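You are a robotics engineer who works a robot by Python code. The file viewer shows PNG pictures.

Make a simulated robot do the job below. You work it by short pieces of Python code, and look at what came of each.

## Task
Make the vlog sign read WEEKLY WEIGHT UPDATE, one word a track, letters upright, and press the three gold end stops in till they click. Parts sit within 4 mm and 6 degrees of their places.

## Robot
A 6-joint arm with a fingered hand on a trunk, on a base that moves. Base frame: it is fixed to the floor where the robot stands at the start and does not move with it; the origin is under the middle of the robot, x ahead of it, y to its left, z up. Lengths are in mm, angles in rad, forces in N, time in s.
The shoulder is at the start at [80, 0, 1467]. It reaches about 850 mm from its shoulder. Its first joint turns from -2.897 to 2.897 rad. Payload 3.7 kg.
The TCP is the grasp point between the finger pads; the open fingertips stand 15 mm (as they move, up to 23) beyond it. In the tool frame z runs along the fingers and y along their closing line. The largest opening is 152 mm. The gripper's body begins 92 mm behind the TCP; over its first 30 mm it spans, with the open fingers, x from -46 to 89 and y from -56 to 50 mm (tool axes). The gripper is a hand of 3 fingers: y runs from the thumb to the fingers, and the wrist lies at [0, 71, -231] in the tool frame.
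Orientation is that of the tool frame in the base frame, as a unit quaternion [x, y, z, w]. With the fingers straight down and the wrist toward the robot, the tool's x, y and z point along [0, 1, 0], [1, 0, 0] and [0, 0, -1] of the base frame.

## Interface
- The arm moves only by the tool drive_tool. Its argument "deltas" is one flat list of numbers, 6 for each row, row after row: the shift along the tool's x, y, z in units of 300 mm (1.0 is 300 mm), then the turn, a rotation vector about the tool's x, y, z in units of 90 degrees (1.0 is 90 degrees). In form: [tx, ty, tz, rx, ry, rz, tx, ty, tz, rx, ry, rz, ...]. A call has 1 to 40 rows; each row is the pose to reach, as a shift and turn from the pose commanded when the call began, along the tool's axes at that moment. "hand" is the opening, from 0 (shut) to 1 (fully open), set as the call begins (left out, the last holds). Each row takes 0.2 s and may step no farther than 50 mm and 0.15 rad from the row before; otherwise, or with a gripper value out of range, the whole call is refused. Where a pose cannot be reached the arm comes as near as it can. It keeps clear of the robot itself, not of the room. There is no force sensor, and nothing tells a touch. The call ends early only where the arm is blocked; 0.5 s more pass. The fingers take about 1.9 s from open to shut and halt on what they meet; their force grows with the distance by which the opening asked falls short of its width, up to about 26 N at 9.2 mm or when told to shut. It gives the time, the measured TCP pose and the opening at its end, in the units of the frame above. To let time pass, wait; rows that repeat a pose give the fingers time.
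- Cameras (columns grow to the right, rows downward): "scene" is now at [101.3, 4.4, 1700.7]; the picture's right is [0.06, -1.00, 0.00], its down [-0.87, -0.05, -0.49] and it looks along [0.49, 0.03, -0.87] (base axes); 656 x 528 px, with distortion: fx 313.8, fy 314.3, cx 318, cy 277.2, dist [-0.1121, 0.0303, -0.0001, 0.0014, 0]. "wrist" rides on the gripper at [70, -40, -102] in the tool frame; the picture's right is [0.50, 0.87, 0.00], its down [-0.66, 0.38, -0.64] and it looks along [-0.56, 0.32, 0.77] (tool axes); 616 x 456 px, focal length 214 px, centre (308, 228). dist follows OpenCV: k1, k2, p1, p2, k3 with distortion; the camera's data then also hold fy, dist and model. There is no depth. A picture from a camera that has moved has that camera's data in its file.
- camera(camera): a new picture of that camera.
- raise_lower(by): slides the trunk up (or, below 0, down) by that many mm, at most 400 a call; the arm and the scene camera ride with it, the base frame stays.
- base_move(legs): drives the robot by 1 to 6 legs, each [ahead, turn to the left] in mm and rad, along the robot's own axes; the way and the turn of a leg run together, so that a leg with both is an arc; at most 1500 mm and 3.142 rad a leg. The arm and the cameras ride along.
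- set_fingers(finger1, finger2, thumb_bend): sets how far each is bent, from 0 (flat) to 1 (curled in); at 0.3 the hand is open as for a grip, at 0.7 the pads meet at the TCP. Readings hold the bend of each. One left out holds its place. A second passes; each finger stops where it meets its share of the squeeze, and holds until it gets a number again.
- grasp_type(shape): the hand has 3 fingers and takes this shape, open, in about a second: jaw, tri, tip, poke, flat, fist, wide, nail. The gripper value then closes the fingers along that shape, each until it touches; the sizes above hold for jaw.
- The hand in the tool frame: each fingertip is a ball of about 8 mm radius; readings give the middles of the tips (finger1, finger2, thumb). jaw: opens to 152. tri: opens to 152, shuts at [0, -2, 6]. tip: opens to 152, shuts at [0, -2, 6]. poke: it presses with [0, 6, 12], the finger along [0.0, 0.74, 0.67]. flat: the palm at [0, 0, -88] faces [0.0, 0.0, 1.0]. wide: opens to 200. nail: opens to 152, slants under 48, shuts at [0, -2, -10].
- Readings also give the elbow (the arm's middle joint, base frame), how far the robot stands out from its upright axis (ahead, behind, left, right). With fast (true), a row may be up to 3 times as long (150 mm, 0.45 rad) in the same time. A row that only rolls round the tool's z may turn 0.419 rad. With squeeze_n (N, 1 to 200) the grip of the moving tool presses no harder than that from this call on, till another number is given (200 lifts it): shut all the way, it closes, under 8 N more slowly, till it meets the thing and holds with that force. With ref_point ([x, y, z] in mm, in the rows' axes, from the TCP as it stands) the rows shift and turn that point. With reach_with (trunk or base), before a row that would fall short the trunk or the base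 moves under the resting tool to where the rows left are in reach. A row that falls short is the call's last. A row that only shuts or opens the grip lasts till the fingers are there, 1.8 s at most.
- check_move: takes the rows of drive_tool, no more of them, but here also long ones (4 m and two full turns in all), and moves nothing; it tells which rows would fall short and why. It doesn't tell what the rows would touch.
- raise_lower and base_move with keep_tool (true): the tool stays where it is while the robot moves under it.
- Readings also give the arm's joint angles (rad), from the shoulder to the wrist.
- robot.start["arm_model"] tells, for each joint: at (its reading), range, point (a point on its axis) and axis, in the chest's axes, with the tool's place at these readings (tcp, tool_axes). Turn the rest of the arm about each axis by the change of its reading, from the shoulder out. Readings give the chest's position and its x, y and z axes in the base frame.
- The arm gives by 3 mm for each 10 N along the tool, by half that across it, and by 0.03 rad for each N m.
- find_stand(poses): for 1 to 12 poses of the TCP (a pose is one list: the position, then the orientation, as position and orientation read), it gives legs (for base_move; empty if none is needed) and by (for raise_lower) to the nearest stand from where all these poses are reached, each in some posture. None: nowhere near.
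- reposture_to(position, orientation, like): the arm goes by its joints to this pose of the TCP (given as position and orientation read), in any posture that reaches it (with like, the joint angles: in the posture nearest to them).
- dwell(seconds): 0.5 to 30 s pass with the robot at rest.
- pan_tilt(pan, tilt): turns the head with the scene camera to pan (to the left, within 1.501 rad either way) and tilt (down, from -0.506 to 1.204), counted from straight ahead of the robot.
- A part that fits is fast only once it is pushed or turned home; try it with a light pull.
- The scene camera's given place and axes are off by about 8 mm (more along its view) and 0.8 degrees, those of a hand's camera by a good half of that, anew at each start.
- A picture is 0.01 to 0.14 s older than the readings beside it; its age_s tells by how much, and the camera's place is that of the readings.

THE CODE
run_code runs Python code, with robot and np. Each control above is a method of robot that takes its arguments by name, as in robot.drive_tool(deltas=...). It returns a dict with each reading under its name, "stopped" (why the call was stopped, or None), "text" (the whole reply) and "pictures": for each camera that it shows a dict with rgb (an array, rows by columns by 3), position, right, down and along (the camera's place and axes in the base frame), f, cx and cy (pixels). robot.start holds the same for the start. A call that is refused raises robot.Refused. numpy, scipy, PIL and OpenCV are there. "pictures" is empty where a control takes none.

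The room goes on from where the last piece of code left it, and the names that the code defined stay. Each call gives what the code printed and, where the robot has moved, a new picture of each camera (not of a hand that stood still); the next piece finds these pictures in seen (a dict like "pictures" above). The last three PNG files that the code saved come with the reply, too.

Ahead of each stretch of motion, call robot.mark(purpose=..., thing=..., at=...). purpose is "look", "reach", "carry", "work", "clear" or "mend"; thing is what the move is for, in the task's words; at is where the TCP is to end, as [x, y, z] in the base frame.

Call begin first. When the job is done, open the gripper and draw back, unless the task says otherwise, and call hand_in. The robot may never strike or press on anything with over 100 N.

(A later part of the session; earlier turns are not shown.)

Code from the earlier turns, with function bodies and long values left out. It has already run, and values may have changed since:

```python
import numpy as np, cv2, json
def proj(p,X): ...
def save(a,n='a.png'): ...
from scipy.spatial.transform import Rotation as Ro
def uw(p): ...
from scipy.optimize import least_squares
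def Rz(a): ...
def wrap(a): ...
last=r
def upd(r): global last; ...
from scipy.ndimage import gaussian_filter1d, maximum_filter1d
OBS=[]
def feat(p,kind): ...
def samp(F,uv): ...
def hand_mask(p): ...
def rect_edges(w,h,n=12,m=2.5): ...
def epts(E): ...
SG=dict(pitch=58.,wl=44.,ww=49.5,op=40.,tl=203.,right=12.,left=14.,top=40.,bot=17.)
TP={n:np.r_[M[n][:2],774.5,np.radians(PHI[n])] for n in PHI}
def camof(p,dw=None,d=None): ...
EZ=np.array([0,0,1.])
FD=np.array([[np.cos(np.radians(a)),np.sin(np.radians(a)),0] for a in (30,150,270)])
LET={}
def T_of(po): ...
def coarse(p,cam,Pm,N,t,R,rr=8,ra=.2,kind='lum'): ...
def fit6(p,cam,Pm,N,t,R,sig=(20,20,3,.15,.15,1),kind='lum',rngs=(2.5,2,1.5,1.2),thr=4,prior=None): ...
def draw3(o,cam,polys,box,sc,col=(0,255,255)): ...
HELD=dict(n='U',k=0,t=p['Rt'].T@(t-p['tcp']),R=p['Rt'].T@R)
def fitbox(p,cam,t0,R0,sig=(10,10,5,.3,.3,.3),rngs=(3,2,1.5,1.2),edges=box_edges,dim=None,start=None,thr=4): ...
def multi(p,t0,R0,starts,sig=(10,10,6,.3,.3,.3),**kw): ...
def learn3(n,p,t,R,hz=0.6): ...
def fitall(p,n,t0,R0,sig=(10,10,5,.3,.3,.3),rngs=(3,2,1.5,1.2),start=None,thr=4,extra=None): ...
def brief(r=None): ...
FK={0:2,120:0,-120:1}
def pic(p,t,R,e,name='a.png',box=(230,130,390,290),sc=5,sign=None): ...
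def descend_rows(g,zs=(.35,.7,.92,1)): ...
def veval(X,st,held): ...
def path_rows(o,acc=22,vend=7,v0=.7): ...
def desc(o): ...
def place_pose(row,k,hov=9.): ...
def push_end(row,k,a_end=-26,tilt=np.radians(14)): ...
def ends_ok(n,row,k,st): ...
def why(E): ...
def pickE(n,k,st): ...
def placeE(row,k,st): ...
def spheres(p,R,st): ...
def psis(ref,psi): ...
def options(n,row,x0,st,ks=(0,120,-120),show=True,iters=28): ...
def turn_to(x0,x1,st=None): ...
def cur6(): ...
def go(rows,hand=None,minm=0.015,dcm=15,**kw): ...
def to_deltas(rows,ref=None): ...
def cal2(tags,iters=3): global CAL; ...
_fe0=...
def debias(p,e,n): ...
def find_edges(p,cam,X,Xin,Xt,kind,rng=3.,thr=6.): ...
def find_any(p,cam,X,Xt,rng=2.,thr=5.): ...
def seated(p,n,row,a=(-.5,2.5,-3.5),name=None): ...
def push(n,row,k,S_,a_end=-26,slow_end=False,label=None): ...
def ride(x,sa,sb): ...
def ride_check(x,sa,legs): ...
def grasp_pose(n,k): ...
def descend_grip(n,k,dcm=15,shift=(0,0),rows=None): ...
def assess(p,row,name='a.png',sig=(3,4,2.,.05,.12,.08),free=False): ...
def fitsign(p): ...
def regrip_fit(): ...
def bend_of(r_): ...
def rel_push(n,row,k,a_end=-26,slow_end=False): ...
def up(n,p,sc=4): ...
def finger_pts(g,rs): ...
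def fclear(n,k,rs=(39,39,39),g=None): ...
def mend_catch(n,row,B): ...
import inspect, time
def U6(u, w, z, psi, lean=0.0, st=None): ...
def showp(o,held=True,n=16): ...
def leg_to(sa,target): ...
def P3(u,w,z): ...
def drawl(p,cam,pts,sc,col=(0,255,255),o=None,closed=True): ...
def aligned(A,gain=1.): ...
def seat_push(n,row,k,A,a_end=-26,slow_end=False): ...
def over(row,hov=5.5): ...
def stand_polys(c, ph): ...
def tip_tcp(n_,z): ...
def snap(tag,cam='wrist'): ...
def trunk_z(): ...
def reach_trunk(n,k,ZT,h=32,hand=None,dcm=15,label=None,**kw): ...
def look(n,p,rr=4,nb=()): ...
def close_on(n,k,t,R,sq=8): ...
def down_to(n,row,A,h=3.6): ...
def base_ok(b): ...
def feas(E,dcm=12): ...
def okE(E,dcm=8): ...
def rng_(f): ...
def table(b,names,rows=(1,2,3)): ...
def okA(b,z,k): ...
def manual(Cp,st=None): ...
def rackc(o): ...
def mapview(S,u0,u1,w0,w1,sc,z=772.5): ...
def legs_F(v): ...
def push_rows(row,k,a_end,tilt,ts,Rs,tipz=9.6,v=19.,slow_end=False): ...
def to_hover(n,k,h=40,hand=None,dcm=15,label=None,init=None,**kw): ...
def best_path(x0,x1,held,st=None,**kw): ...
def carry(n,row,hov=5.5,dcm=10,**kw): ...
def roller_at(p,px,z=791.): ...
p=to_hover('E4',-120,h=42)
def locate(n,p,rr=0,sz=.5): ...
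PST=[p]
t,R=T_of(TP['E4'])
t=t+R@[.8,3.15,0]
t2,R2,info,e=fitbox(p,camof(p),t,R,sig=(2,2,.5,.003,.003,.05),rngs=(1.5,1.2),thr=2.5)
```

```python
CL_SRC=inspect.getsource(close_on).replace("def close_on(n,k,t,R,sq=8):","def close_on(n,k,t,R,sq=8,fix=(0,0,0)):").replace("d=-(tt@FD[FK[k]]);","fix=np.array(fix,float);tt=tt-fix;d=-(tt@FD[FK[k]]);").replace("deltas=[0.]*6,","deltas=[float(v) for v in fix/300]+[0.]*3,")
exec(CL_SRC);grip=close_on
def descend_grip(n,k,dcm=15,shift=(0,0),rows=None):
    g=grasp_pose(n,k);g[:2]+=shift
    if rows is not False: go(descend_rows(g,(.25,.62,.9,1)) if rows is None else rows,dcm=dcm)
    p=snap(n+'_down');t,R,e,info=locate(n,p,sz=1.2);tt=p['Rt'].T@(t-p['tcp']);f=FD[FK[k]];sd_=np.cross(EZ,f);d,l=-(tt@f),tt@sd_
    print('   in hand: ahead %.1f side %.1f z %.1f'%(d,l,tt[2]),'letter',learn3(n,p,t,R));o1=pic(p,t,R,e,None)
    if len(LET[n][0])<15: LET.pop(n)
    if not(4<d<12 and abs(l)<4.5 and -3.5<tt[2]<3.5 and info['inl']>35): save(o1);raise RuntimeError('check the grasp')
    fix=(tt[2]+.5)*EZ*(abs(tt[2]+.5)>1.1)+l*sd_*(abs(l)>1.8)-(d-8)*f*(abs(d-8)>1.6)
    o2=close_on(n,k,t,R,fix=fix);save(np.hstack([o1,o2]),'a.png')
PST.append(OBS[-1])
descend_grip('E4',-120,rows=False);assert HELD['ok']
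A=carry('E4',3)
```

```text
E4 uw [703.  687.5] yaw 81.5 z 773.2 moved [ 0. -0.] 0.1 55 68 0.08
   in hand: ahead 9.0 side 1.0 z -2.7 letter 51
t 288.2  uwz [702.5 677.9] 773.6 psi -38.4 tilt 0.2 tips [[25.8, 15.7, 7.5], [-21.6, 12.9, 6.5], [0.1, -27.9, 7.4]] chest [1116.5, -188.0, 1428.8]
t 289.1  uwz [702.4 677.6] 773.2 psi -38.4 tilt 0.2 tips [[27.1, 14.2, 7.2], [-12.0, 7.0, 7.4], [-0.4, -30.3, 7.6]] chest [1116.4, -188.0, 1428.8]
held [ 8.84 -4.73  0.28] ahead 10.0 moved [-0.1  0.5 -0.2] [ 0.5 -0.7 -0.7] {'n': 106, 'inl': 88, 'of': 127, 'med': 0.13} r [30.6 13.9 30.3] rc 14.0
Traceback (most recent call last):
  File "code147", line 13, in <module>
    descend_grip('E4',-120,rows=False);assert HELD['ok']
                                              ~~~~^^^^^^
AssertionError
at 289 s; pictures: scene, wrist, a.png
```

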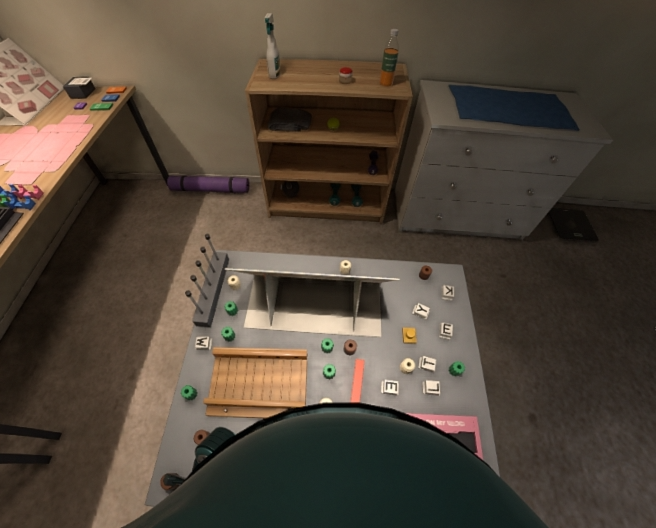

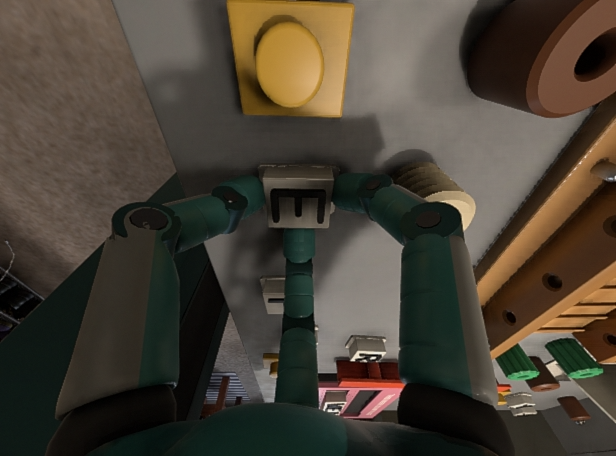

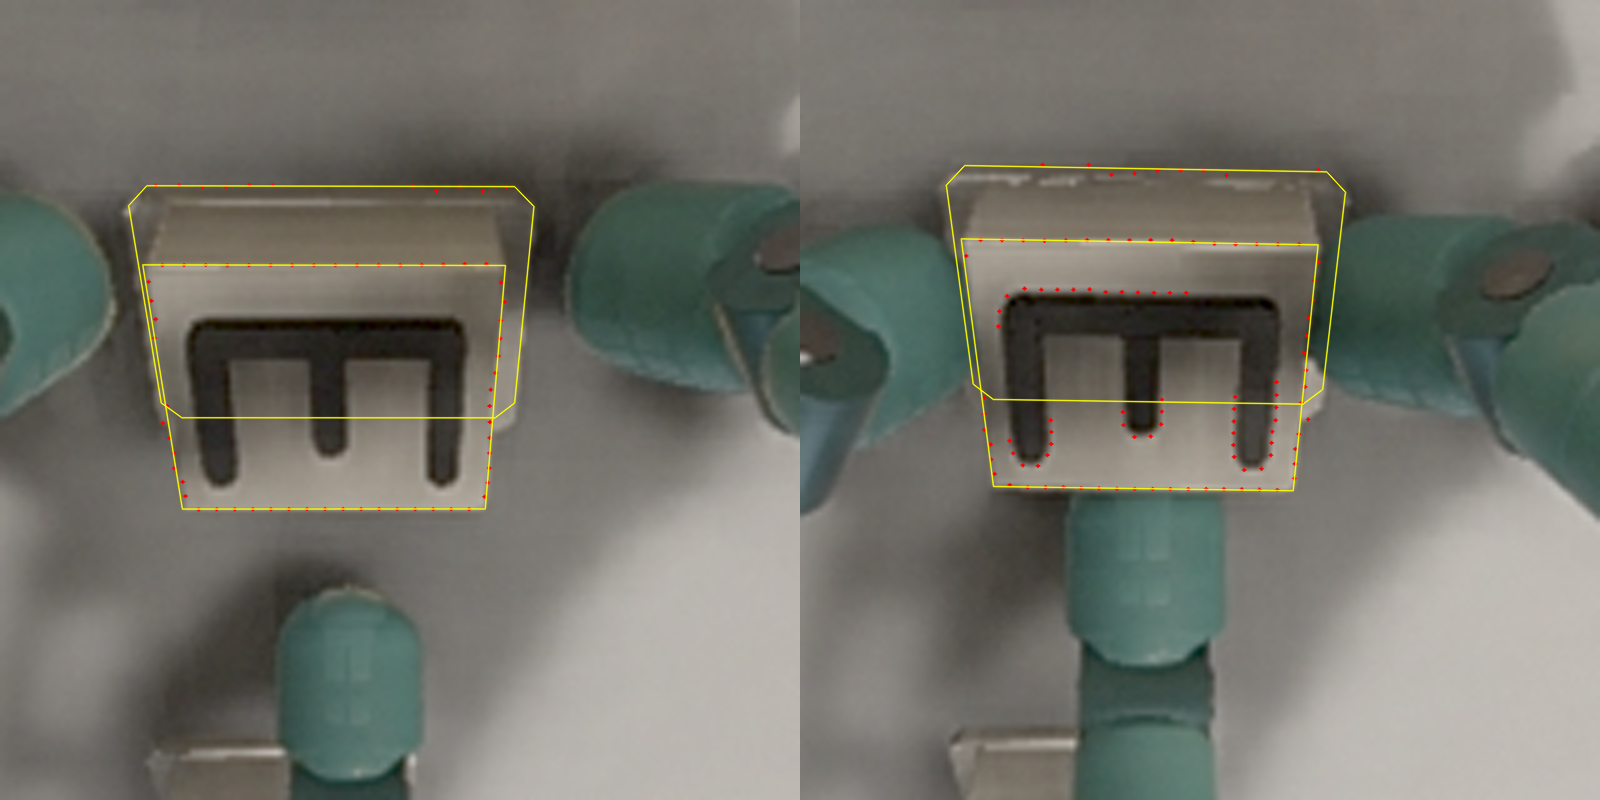

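```python
CL_SRC=CL_SRC.replace("deltas=[float(v) for v in fix/300]+[0.]*3,","deltas=([float(v) for v in fix/300]+[0.]*3)*(4 if fix.any() else 1),");exec(CL_SRC);grip=close_on
upd(robot.set_fingers(finger1=bend_of(25.5),thumb_bend=bend_of(25.5)));brief();rr=np.hypot(*np.array(last['fingertips'])[:,:2].T);print(rr)
save(regrip_fit(),'a.png')
```

```text
t 290.0  uwz [702.4 677.6] 773.2 psi -38.5 tilt 0.2 tips [[28.2, 15.7, 7.3], [-12.5, 8.0, 6.7], [0.8, -25.1, 5.5]] chest [1116.5, -188.0, 1428.8]
[32.27584236 14.84082208 25.11274577]
held [ 6.82 -3.75  3.31] [-2.  -2.4  2.8] {'n': 70, 'inl': 53, 'of': 127, 'med': 0.2}
at 290 s; pictures: scene, wrist, a.png
```

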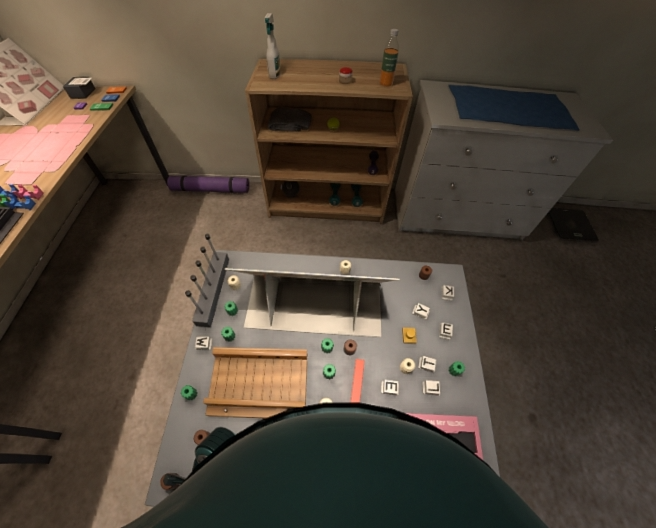

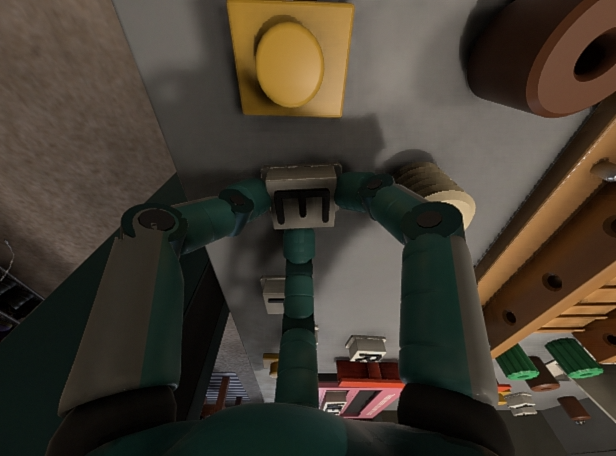

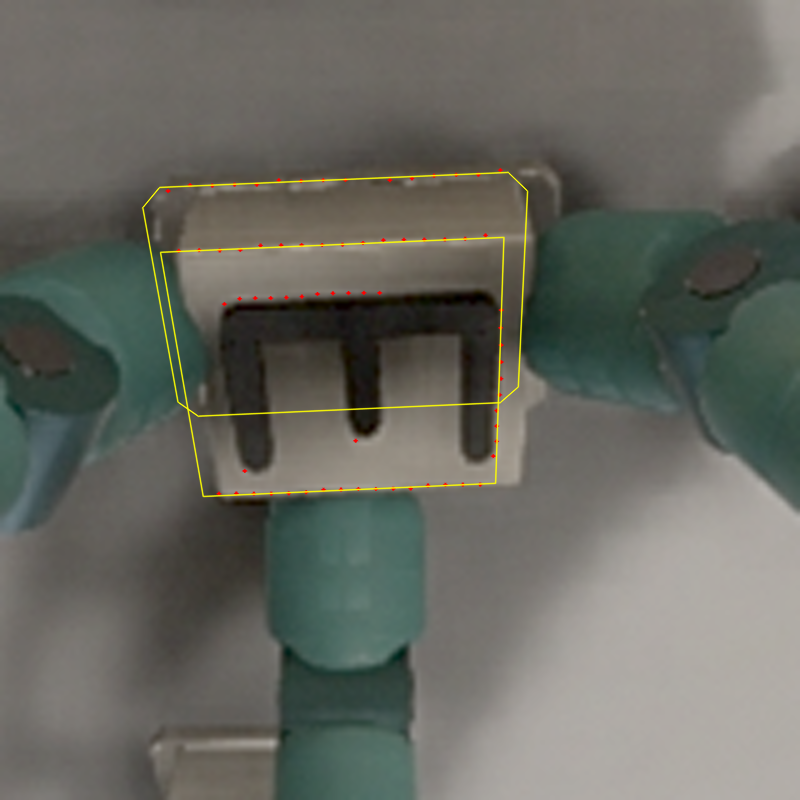

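```python
def regrip_fit(starts=((0,0),(-2.5,0),(2.5,0),(0,3),(0,-3)),sz=.8):
    p=snap(HELD['n']+'_held');t0,R0=p['tcp']+p['Rt']@HELD['t'],p['Rt']@HELD['R'];out=[]
    for da,db in starts: out.append(fitall(p,HELD['n'],t0,R0,sig=(4,4,sz,.04,.05,.1),start=(t0+R0@[da,db,0],R0)))
    t2,R2,info,e=max(out,key=lambda o:o[2]['inl']);HELD.update(t=p['Rt'].T@(t2-p['tcp']),R=p['Rt'].T@R2)
    print('held',np.round(HELD['t'],2),np.round(np.degrees(Ro.from_matrix(R0.T@R2).as_rotvec()),1),info);HELD['info']=info;return pic(p,t2,R2,e,None)
t,R=T_of(TP['E4']);p=OBS[-1];HELD.update(t=np.array([8.84,-4.73,.28]),R=p['Rt'].T@R@Rz(.035))
save(regrip_fit(),'a.png');assert HELD['info']['inl']>75
A=carry('E4',3)
```

```text
held [10.28 -2.78 -0.36] [-0.2 -0.2  0.8] {'n': 94, 'inl': 81, 'of': 127, 'med': 0.16}
T 20 pen 0.0 card 36 col 40 mq 0.06 D 580 tilt 26 turn -5
rows 23 D 580 mq 0.06 dq 0.27 card 37 | t 295.0  uwz [690.1  70.2] 797.6 psi -43.3 tilt 0.5 tips [[28.2, 15.7, 7.3], [-12.7, 7.0, 6.5], [0.3, -24.9, 5.8]] chest [1116.3, -188.0, 1428.8]
   miss [ 0.9 -1.5 -1.5] [-0.42 -0.18 -0.01]
  sign shift [-0.07 -0.93  0.35] [0.   0.17 0.09] 111 0.09 | in tool [10.43 -2.02  0.2 ] {'n': 105, 'inl': 94, 'of': 127, 'med': 0.15}
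  tile bottom rel window (a,b,z) [0.9  0.15 3.19] rot [-1.  -0.2  0.2]
at 295 s; pictures: scene, wrist, a.png, b.png
```

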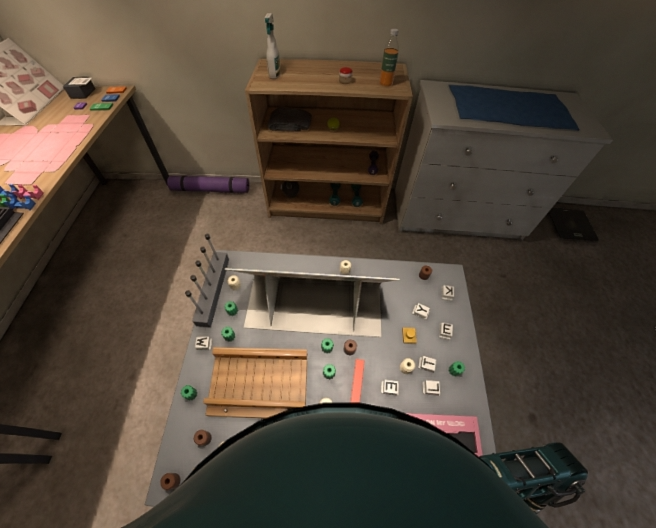

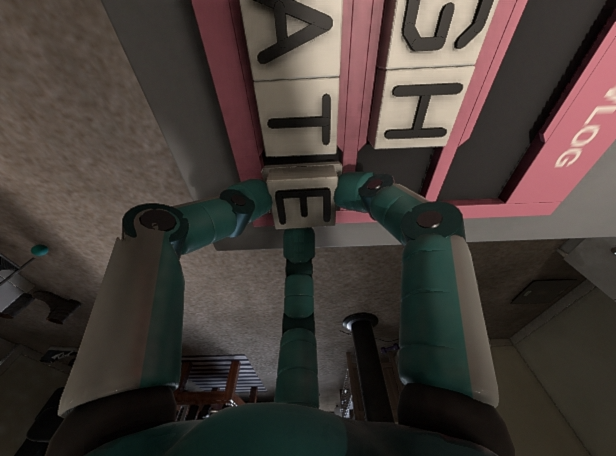

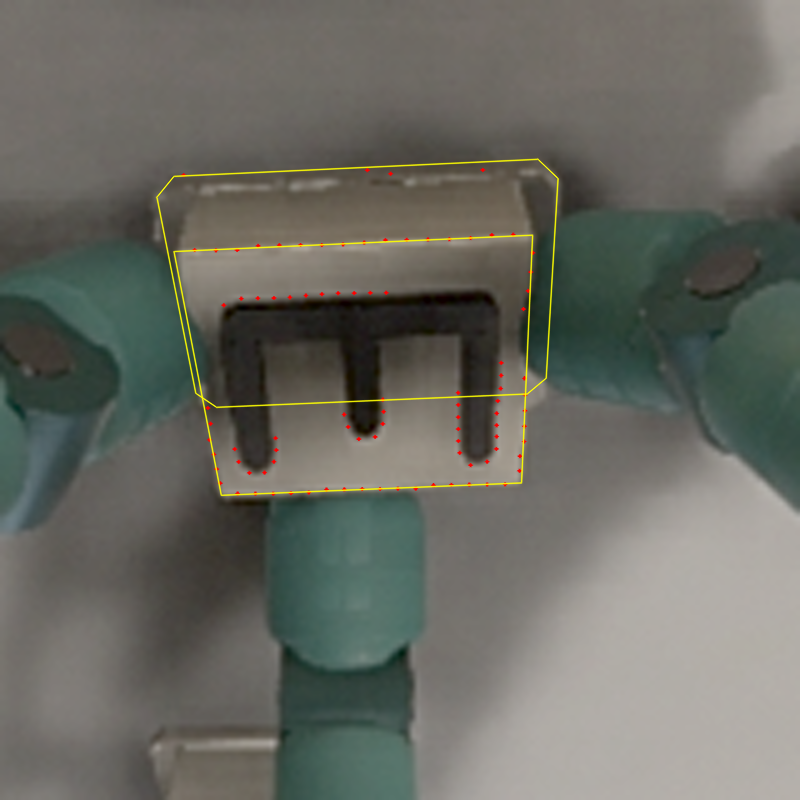

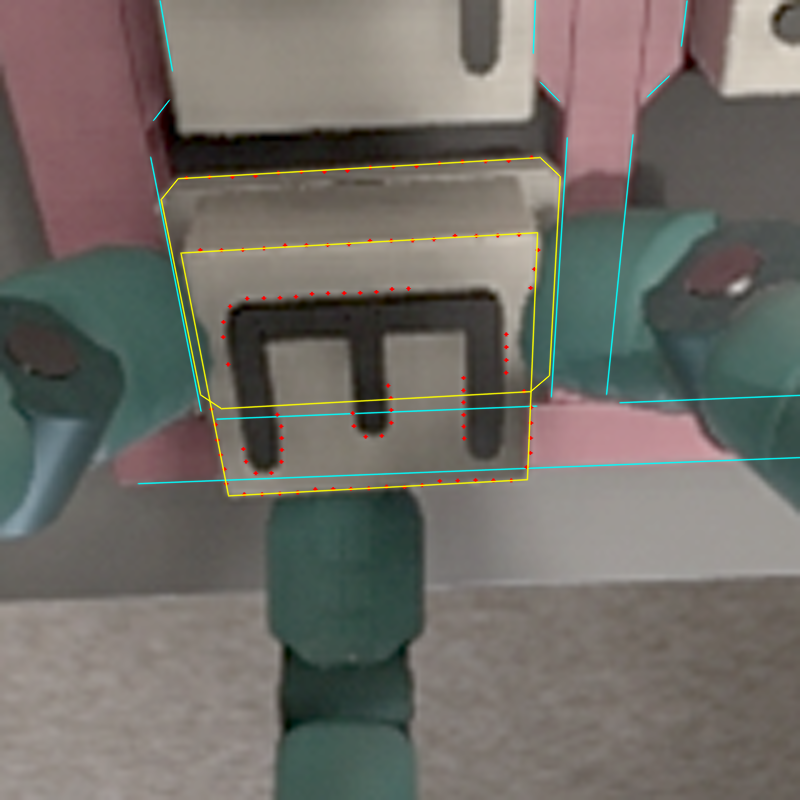

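```python
Pp=seat_push('E4',3,-120,A,a_end=-25.3,slow_end=True);print(Pp['top'],last['fingertips'])
```

```text
rows 3 D 587 mq 0.25 dq 0.04 card 375 | t 295.9  uwz [690.1  68.4] 790.2 psi -43.3 tilt 0.4 tips [[28.2, 15.7, 7.3], [-12.7, 7.0, 6.5], [0.3, -24.9, 5.8]] chest [1116.6, -187.8, 1428.8]
   miss [0.1 1.1 0.4] [ 0.15 -0.06  0.  ]
  sign shift [ 1.02 -1.05  0.49] [-0.04  0.07  0.1 ] 108 0.1 | in tool [10.3  -2.    0.36] {'n': 103, 'inl': 92, 'of': 127, 'med': 0.15}
  tile bottom rel window (a,b,z) [ 1.8   0.28 -4.58] rot [-0.9 -0.2  0.4]
  expected depth -4.6
t 297.4  uwz [690.   68.5] 790.4 psi -43.3 tilt 0.4 tips [[35.1, 20.2, 7.3], [-32.7, 19.2, 7.2], [0.0, -39.1, 7.8]] chest [1116.5, -187.8, 1428.8]
  seat E4 top [-0.    0.22 10.82] rot [ 0.2 -1.1 -1. ] {'n': 125, 'inl': 92, 'of': 127, 'med': 0.2}
push [ 10.     0.76 596.17   0.13] rows 8 D 596 mq 0.13 dq 0.11 card 364 | t 299.2  uwz [691.9 132.9] 798.9 psi -32.5 tilt 13.7 tips [[34.4, 19.5, 6.8], [-34.0, 19.2, 5.5], [0.0, -39.1, 7.8]] chest [1116.4, -187.6, 1428.8]
   miss [-0.  -0.5 -1. ] [0.33 0.14 0.21]
  pushed E4 [-39.69   0.41  11.82] [-0.4 -0.5 -0.1] {'n': 91, 'inl': 71, 'of': 127, 'med': 0.23}
[-39.68896533   0.40800512  11.82349128] [[34.4, 19.5, 6.8], [-34.0, 19.2, 5.5], [0.0, -39.1, 7.8]]
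at 299 s; pictures: scene, wrist, b.png, c.png
```

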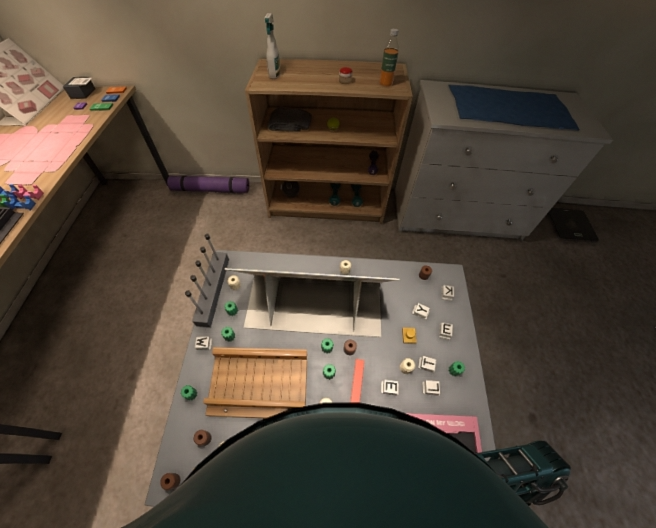

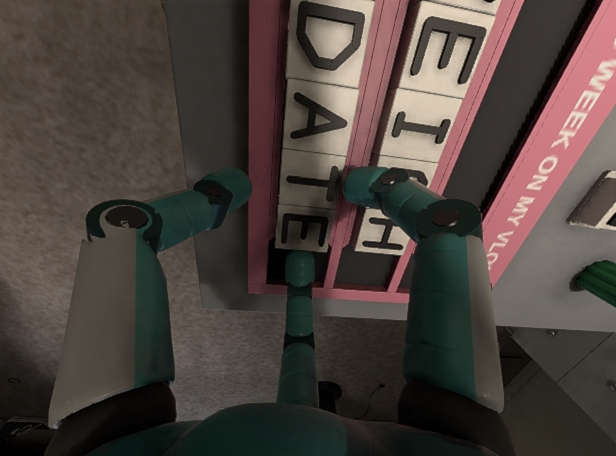

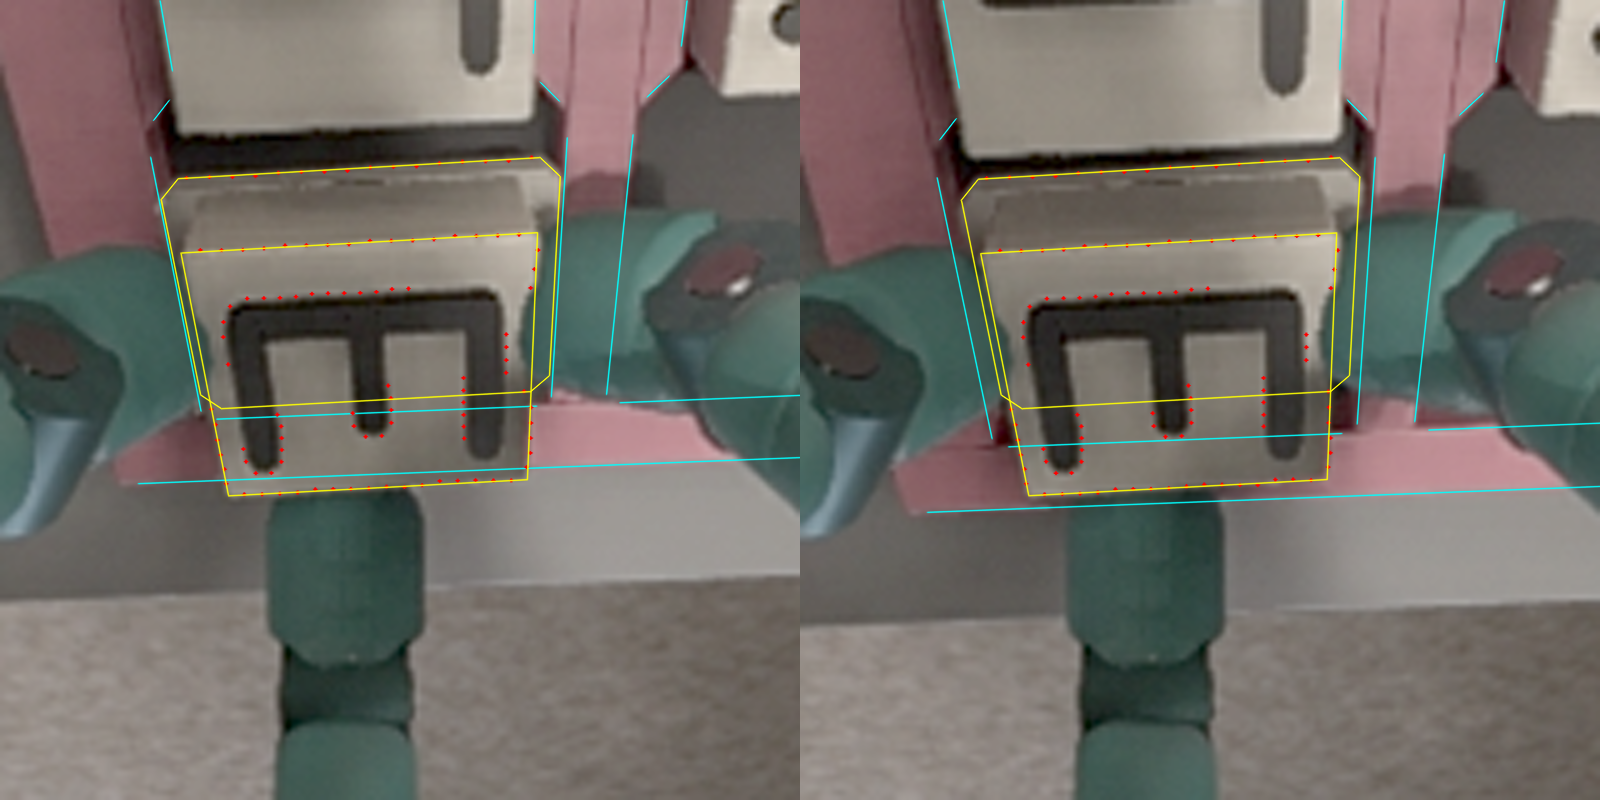

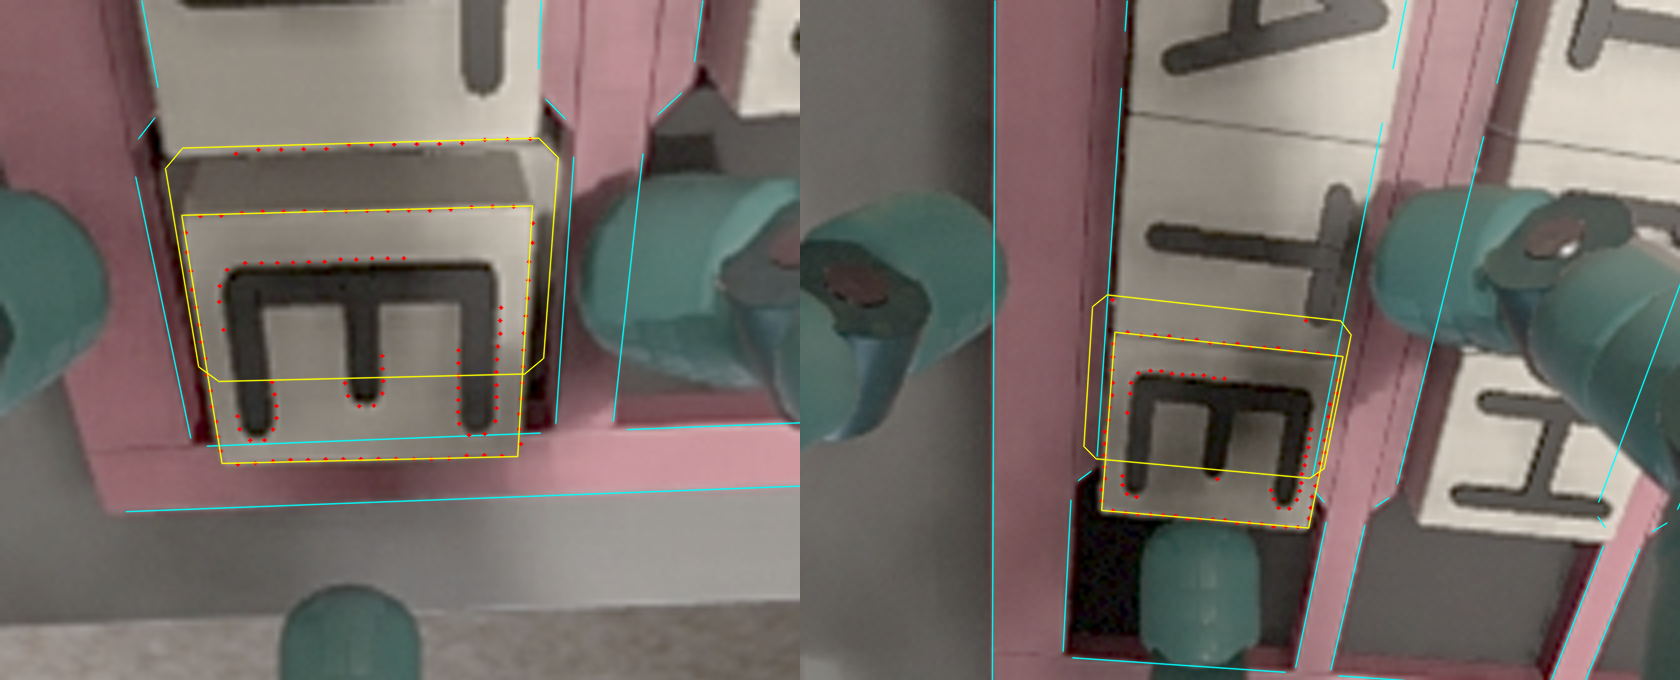

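```python
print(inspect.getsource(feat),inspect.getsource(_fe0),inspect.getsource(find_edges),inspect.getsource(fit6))
crops=[];views=[]
for ob in OBS:
    for n in ('st1','st2','st3'):
        cam=camof(ob);X=np.r_[TP[n][:2],765.];d=(X-cam['position']);z=d@cam['along']
        if z<20: continue
        uv=proj(cam,X[None])[0]
        if 25<uv[0]<590 and 25<uv[1]<400 and np.linalg.norm(d)<270 and hand_mask(ob)[int(uv[1]),int(uv[0])]<.1:
            views.append((ob['tag'],n,round(np.linalg.norm(d)),round(np.degrees(np.arcsin(-d[2]/np.linalg.norm(d)))),ob,uv))
print([v[:4] for v in views])
```

```text
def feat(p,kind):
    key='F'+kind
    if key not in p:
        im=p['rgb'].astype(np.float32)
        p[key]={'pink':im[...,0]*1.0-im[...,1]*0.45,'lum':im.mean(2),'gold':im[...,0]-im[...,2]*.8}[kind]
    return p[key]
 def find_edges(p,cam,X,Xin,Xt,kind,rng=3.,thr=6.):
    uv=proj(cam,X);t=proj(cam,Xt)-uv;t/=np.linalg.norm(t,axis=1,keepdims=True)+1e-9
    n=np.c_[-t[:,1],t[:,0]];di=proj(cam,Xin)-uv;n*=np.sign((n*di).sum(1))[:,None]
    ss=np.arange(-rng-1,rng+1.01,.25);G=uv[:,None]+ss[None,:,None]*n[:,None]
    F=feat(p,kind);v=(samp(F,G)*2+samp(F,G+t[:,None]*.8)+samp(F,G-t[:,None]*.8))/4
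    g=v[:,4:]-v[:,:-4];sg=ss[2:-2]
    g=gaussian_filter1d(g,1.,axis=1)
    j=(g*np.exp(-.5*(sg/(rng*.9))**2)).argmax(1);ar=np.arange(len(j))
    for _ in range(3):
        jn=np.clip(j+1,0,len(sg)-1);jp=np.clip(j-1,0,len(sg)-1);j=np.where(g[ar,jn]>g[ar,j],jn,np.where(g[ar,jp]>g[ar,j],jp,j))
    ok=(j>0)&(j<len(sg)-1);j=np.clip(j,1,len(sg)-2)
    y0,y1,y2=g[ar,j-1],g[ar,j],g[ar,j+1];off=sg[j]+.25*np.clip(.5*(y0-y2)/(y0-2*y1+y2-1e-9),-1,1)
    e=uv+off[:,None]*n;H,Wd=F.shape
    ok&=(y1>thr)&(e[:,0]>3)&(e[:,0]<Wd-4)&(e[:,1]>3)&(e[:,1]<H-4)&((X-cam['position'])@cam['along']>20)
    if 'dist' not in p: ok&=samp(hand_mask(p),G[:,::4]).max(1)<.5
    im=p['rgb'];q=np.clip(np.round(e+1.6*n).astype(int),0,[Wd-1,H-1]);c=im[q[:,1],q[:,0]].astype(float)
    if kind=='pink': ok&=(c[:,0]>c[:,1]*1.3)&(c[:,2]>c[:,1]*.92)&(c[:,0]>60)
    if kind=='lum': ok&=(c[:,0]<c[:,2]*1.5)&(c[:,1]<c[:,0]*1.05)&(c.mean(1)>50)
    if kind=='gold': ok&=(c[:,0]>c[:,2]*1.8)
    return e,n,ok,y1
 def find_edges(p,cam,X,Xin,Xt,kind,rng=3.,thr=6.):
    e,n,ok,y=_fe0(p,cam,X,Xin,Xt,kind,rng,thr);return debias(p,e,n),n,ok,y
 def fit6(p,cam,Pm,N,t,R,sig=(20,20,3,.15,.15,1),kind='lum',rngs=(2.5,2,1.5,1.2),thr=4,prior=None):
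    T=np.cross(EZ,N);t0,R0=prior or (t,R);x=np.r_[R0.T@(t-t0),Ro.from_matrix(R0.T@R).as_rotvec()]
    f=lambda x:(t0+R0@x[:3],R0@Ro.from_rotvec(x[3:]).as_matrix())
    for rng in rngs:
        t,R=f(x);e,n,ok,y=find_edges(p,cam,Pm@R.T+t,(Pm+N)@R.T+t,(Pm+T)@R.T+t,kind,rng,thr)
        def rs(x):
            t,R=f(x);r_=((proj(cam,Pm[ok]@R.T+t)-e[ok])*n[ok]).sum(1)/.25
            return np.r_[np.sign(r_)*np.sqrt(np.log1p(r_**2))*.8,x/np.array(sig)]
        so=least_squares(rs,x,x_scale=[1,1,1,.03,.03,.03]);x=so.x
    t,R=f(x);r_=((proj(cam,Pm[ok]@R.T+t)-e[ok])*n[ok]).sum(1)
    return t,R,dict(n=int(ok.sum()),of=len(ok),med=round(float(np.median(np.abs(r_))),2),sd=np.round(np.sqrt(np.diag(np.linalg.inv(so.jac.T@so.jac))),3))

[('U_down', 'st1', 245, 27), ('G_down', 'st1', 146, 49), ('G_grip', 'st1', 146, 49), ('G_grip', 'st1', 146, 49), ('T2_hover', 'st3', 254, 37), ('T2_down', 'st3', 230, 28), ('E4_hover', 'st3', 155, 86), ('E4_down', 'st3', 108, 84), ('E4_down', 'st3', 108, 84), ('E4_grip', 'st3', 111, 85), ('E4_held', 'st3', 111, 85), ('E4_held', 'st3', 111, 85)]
at 299 s; pictures: none, as the robot has not moved
```

```python
ims=[]
for i in (1,0,4,5,6,7):
    tg,n,d,el,ob,uv=views[i];h=int(214*42/((np.r_[TP[n][:2],765.]-ob['position'])@ob['along']))+4
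    im=cv2.getRectSubPix(np.ascontiguousarray(ob['rgb']),(2*h,2*h),(float(uv[0]),float(uv[1])));im=cv2.resize((255*(im/255.)**.7).astype(np.uint8),(600,600),interpolation=cv2.INTER_CUBIC);cv2.putText(im,tg,(5,20),0,.7,(255,0,0),2);ims.append(im)
save(np.vstack([np.hstack(ims[:3]),np.hstack(ims[3:])]),'a.png')
```

```text
at 299 s; pictures: a.png
```

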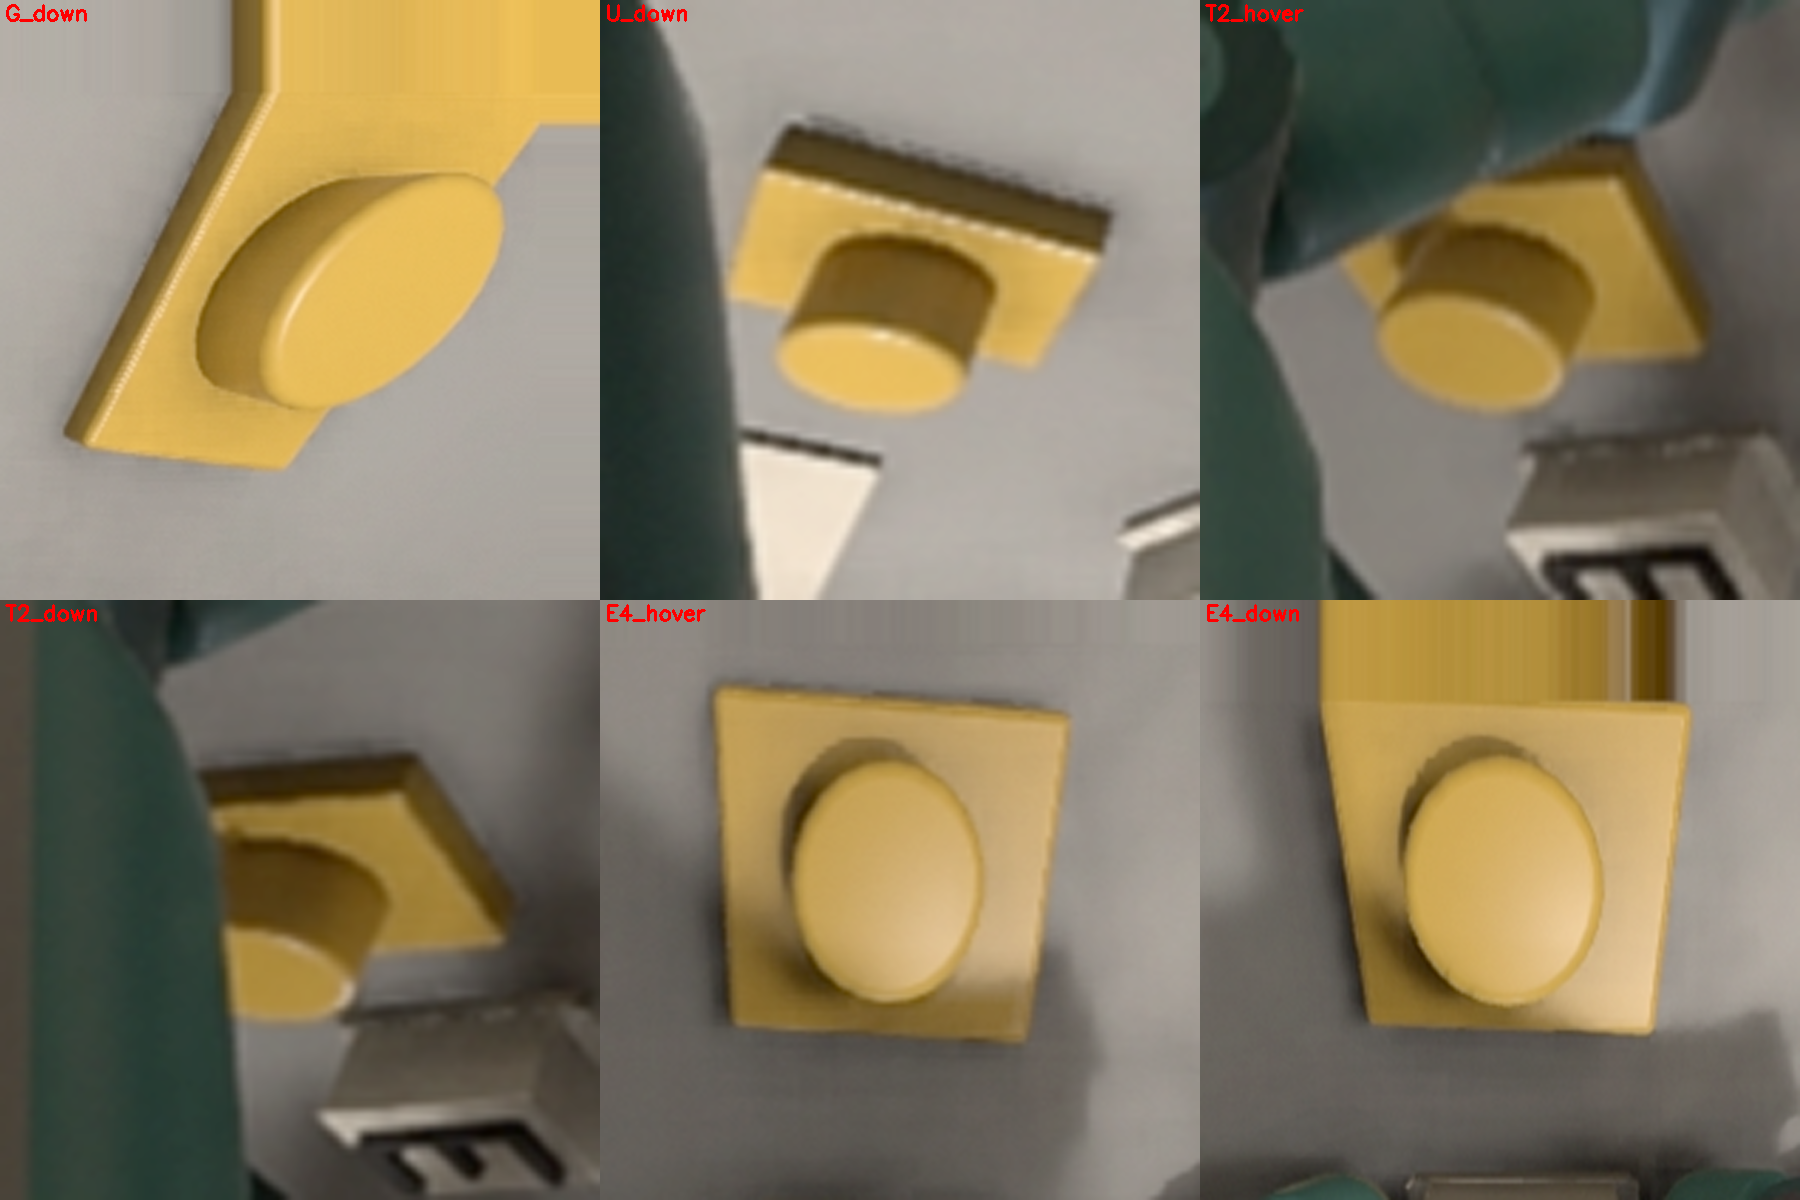

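```python
def edge_rgb(p,cam,X,Xt,rng,thr=5):
    uv=proj(cam,X);t=proj(cam,Xt)-uv;t/=np.linalg.norm(t,axis=1,keepdims=True)+1e-9;n=np.c_[-t[:,1],t[:,0]]
    ss=np.arange(-rng-1,rng+1.01,.25);G=uv[:,None]+ss[None,:,None]*n[:,None];im=p['rgb'].astype(np.float32);g=0
    for c in range(3):
        F=im[...,c];v=(samp(F,G)*2+samp(F,G+t[:,None]*.8)+samp(F,G-t[:,None]*.8))/4;g=g+gaussian_filter1d(v[:,4:]-v[:,:-4],1.,axis=1)**2
    g=np.sqrt(g/3);sg=ss[2:-2];j=(g*np.exp(-.5*(sg/(rng*.9))**2)).argmax(1);ar=np.arange(len(j))
    for _ in range(3):
        jn=np.clip(j+1,0,len(sg)-1);jp=np.clip(j-1,0,len(sg)-1);j=np.where(g[ar,jn]>g[ar,j],jn,np.where(g[ar,jp]>g[ar,j],jp,j))
    ok=(j>0)&(j<len(sg)-1);j=np.clip(j,1,len(sg)-2);y0,y1,y2=g[ar,j-1],g[ar,j],g[ar,j+1];off=sg[j]+.25*np.clip(.5*(y0-y2)/(y0-2*y1+y2-1e-9),-1,1)
    e=uv+off[:,None]*n;ok&=(y1>thr)&(e[:,0]>3)&(e[:,0]<612)&(e[:,1]>3)&(e[:,1]<452)&(samp(hand_mask(p),G[:,::4]).max(1)<.5)
    gold=np.zeros(len(e),bool);green=gold.copy()
    for s_ in (-1.8,1.8):
        q=np.clip(np.round(e+s_*n).astype(int),0,[615,455]);c=im[q[:,1],q[:,0]];gold|=(c[:,0]>c[:,2]*1.5)&(c[:,1]>c[:,2]*1.3)&(c[:,0]>c[:,1]);green|=c[:,1]>c[:,0]*1.1
    return e,n,ok&gold&~green
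def stop_edges(sd,c,sel=None):
    # origin: middle of the plate's underside; c: camera in that frame. sel fixes the sample set
    La,Lb,hp,rk,hk=sd;a,b=La/2,Lb/2;P_=[];T=[];V=[];f=np.linspace(-.88,.88,14)
    def hid(X):
        d=c-X;s_=np.linspace(.002,1,40)[None,:,None]*((hk-X[:,2])/d[:,2])[:,None,None];Y=X[:,None]+d[:,None]*s_
        return (np.hypot(Y[...,0],Y[...,1]).min(1)<rk+1.2)
    for s_ in (1,-1):
        for z in (hp,0):
            X=np.c_[np.full(14,s_*a),f*b,np.full(14,z)];P_.append(X);T.append(np.tile([0,1.,0],(14,1)));fr=s_*c[0]>a+14;V.append(~hid(X)&(z>0 or fr))
            X=np.c_[f*a,np.full(14,s_*b),np.full(14,z)];P_.append(X);T.append(np.tile([1.,0,0],(14,1)));fr=s_*c[1]>b+14;V.append(~hid(X)&(z>0 or fr))
    th=np.arange(32)*np.pi/16;U=np.c_[np.cos(th),np.sin(th),0*th];Tn=np.c_[-np.sin(th),np.cos(th),0*th];face=U[:,:2]@c[:2]>rk+18
    P_+=[U*(rk-.25)+[0,0,hk-.25],U*rk+[0,0,hp]];T+=[Tn,Tn];V+=[np.ones(32,bool),face]
    ca=np.arctan2(c[1],c[0]);dc=np.hypot(c[0],c[1])
    for s_ in (1,-1):
        al=ca+s_*np.arccos(min(1,rk/dc));P_.append(np.c_[np.full(6,rk*np.cos(al)),np.full(6,rk*np.sin(al)),np.linspace(hp+2,hk-2,6)]);T.append(np.tile([0,0,1.],(6,1)));V.append(np.full(6,dc>45))
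    return np.vstack(P_),np.vstack(T),np.concatenate(V)
def draw_stop(p,t,R,sd,e=None,h=45,size=600,sign=None):
    cam=camof(p);uv=proj(cam,(t+R@[0,0,8])[None])[0];hh=int(214*h/((t-cam['position'])@cam['along']));box=(int(uv[0])-hh,int(uv[1])-hh);sc=size/(2*hh)
    im=cv2.copyMakeBorder(np.ascontiguousarray(p['rgb']),300,300,300,300,0)[box[1]+300:box[1]+300+2*hh,box[0]+300:box[0]+300+2*hh];o=cv2.resize((255*(im/255.)**.65).astype(np.uint8),(size,size),interpolation=cv2.INTER_CUBIC)
    La,Lb,hp,rk,hk=sd;q=np.array([[1,1],[-1,1],[-1,-1],[1,-1]])*[La/2,Lb/2];th=np.linspace(0,6.283,40)
    draw3(o,cam,[np.c_[q,np.full(4,z)]@R.T+t for z in (0,hp)]+[np.c_[rk*np.cos(th),rk*np.sin(th),np.full(40,z)]@R.T+t for z in (hp,hk)],np.r_[box,0,0],sc,(0,0,255))
    if sign is not None:
        ts,Rs,row=sign;wc=ts+Rs@[0,(2-row)*SG['pitch'],0];draw3(o,cam,[np.array([[22.2,25.1,0],[-20,25.1,0],[-20,-25.1,0],[22.2,-25.1,0]])@Rs.T+wc],np.r_[box,0,0],sc,(0,255,255))
    if e is not None:
        for a in (e-box+.5)*sc: cv2.circle(o,(int(a[0]),int(a[1])),2,(255,0,0),-1)
    return o
VS=[views[i] for i in (1,0,4,5,6,7,9)]
def fit_stops(VS,sd0,poses,rngs=(5,4,3,2,1.5,1.2),ssd=3.):
    x=np.r_[sd0,np.concatenate(poses)];x0=x.copy();nv=len(VS);pr=np.r_[np.full(5,ssd),np.tile([6,6,.6,.15],nv)];x0[7::4]=753.3
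    TR=lambda x,i:(x[5+4*i:8+4*i],Rz(x[8+4*i]))
    for it,rng in enumerate(rngs):
        M_=[]
        for i,v in enumerate(VS):
            cam=camof(v[4]);t,R=TR(x,i);c=R.T@(cam['position']-t);Pm,T,V=stop_edges(x[:5],c);e,n,ok=edge_rgb(v[4],cam,Pm@R.T+t,(Pm+T)@R.T+t,rng);M_.append((cam,c,e,n,ok&V))
        def rs(x):
            out=[]
            for i,(cam,c,e,n,ok) in enumerate(M_):
                t,R=TR(x,i);Pm=stop_edges(x[:5],c)[0];r_=((proj(cam,Pm[ok]@R.T+t)-e[ok])*n[ok]).sum(1)/(.3 if it>1 else 1);out.append(np.sign(r_)*np.sqrt(np.log1p(r_**2))*.9)
            return np.r_[np.concatenate(out),(x-x0)/pr]
        x=least_squares(rs,x,x_scale=np.r_[np.ones(5),np.tile([1,1,1,.03],nv)],max_nfev=12).x
    return x,M_,TR
poses=[np.r_[TP[v[1]][:2],753.3,TP[v[1]][3]] for v in VS]
x,M_,TR=fit_stops(VS,[39,49,7,12.5,22],poses);print(np.round(x[:5],2))
for i,v in enumerate(VS): print(v[0],np.round(uw(TR(x,i)[0]),1),np.round(x[7+4*i],1),np.round(np.degrees(x[8+4*i]),1),M_[i][4].sum())
ims=[draw_stop(v[4],*TR(x,i),x[:5],M_[i][2][M_[i][4]]) for i,v in enumerate(VS[:6])];save(np.vstack([np.hstack(ims[:3]),np.hstack(ims[3:])]),'a.png')
```

```text
[38.56 47.12  7.93 12.87 22.75]
G_down [277.9 210.6] 752.4 79.6 99
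U_down [278.6 212.7] 753.4 79.5 119
T2_hover [705.8 751.7] 754.4 80.2 97
T2_down [707.6 750.2] 754.5 80.2 90
E4_hover [709. 752.] 753.2 80.3 87
E4_down [706.1 751.8] 752.1 80.0 71
E4_grip [706.9 750.7] 752.7 80.0 70
at 299 s; pictures: a.png
```

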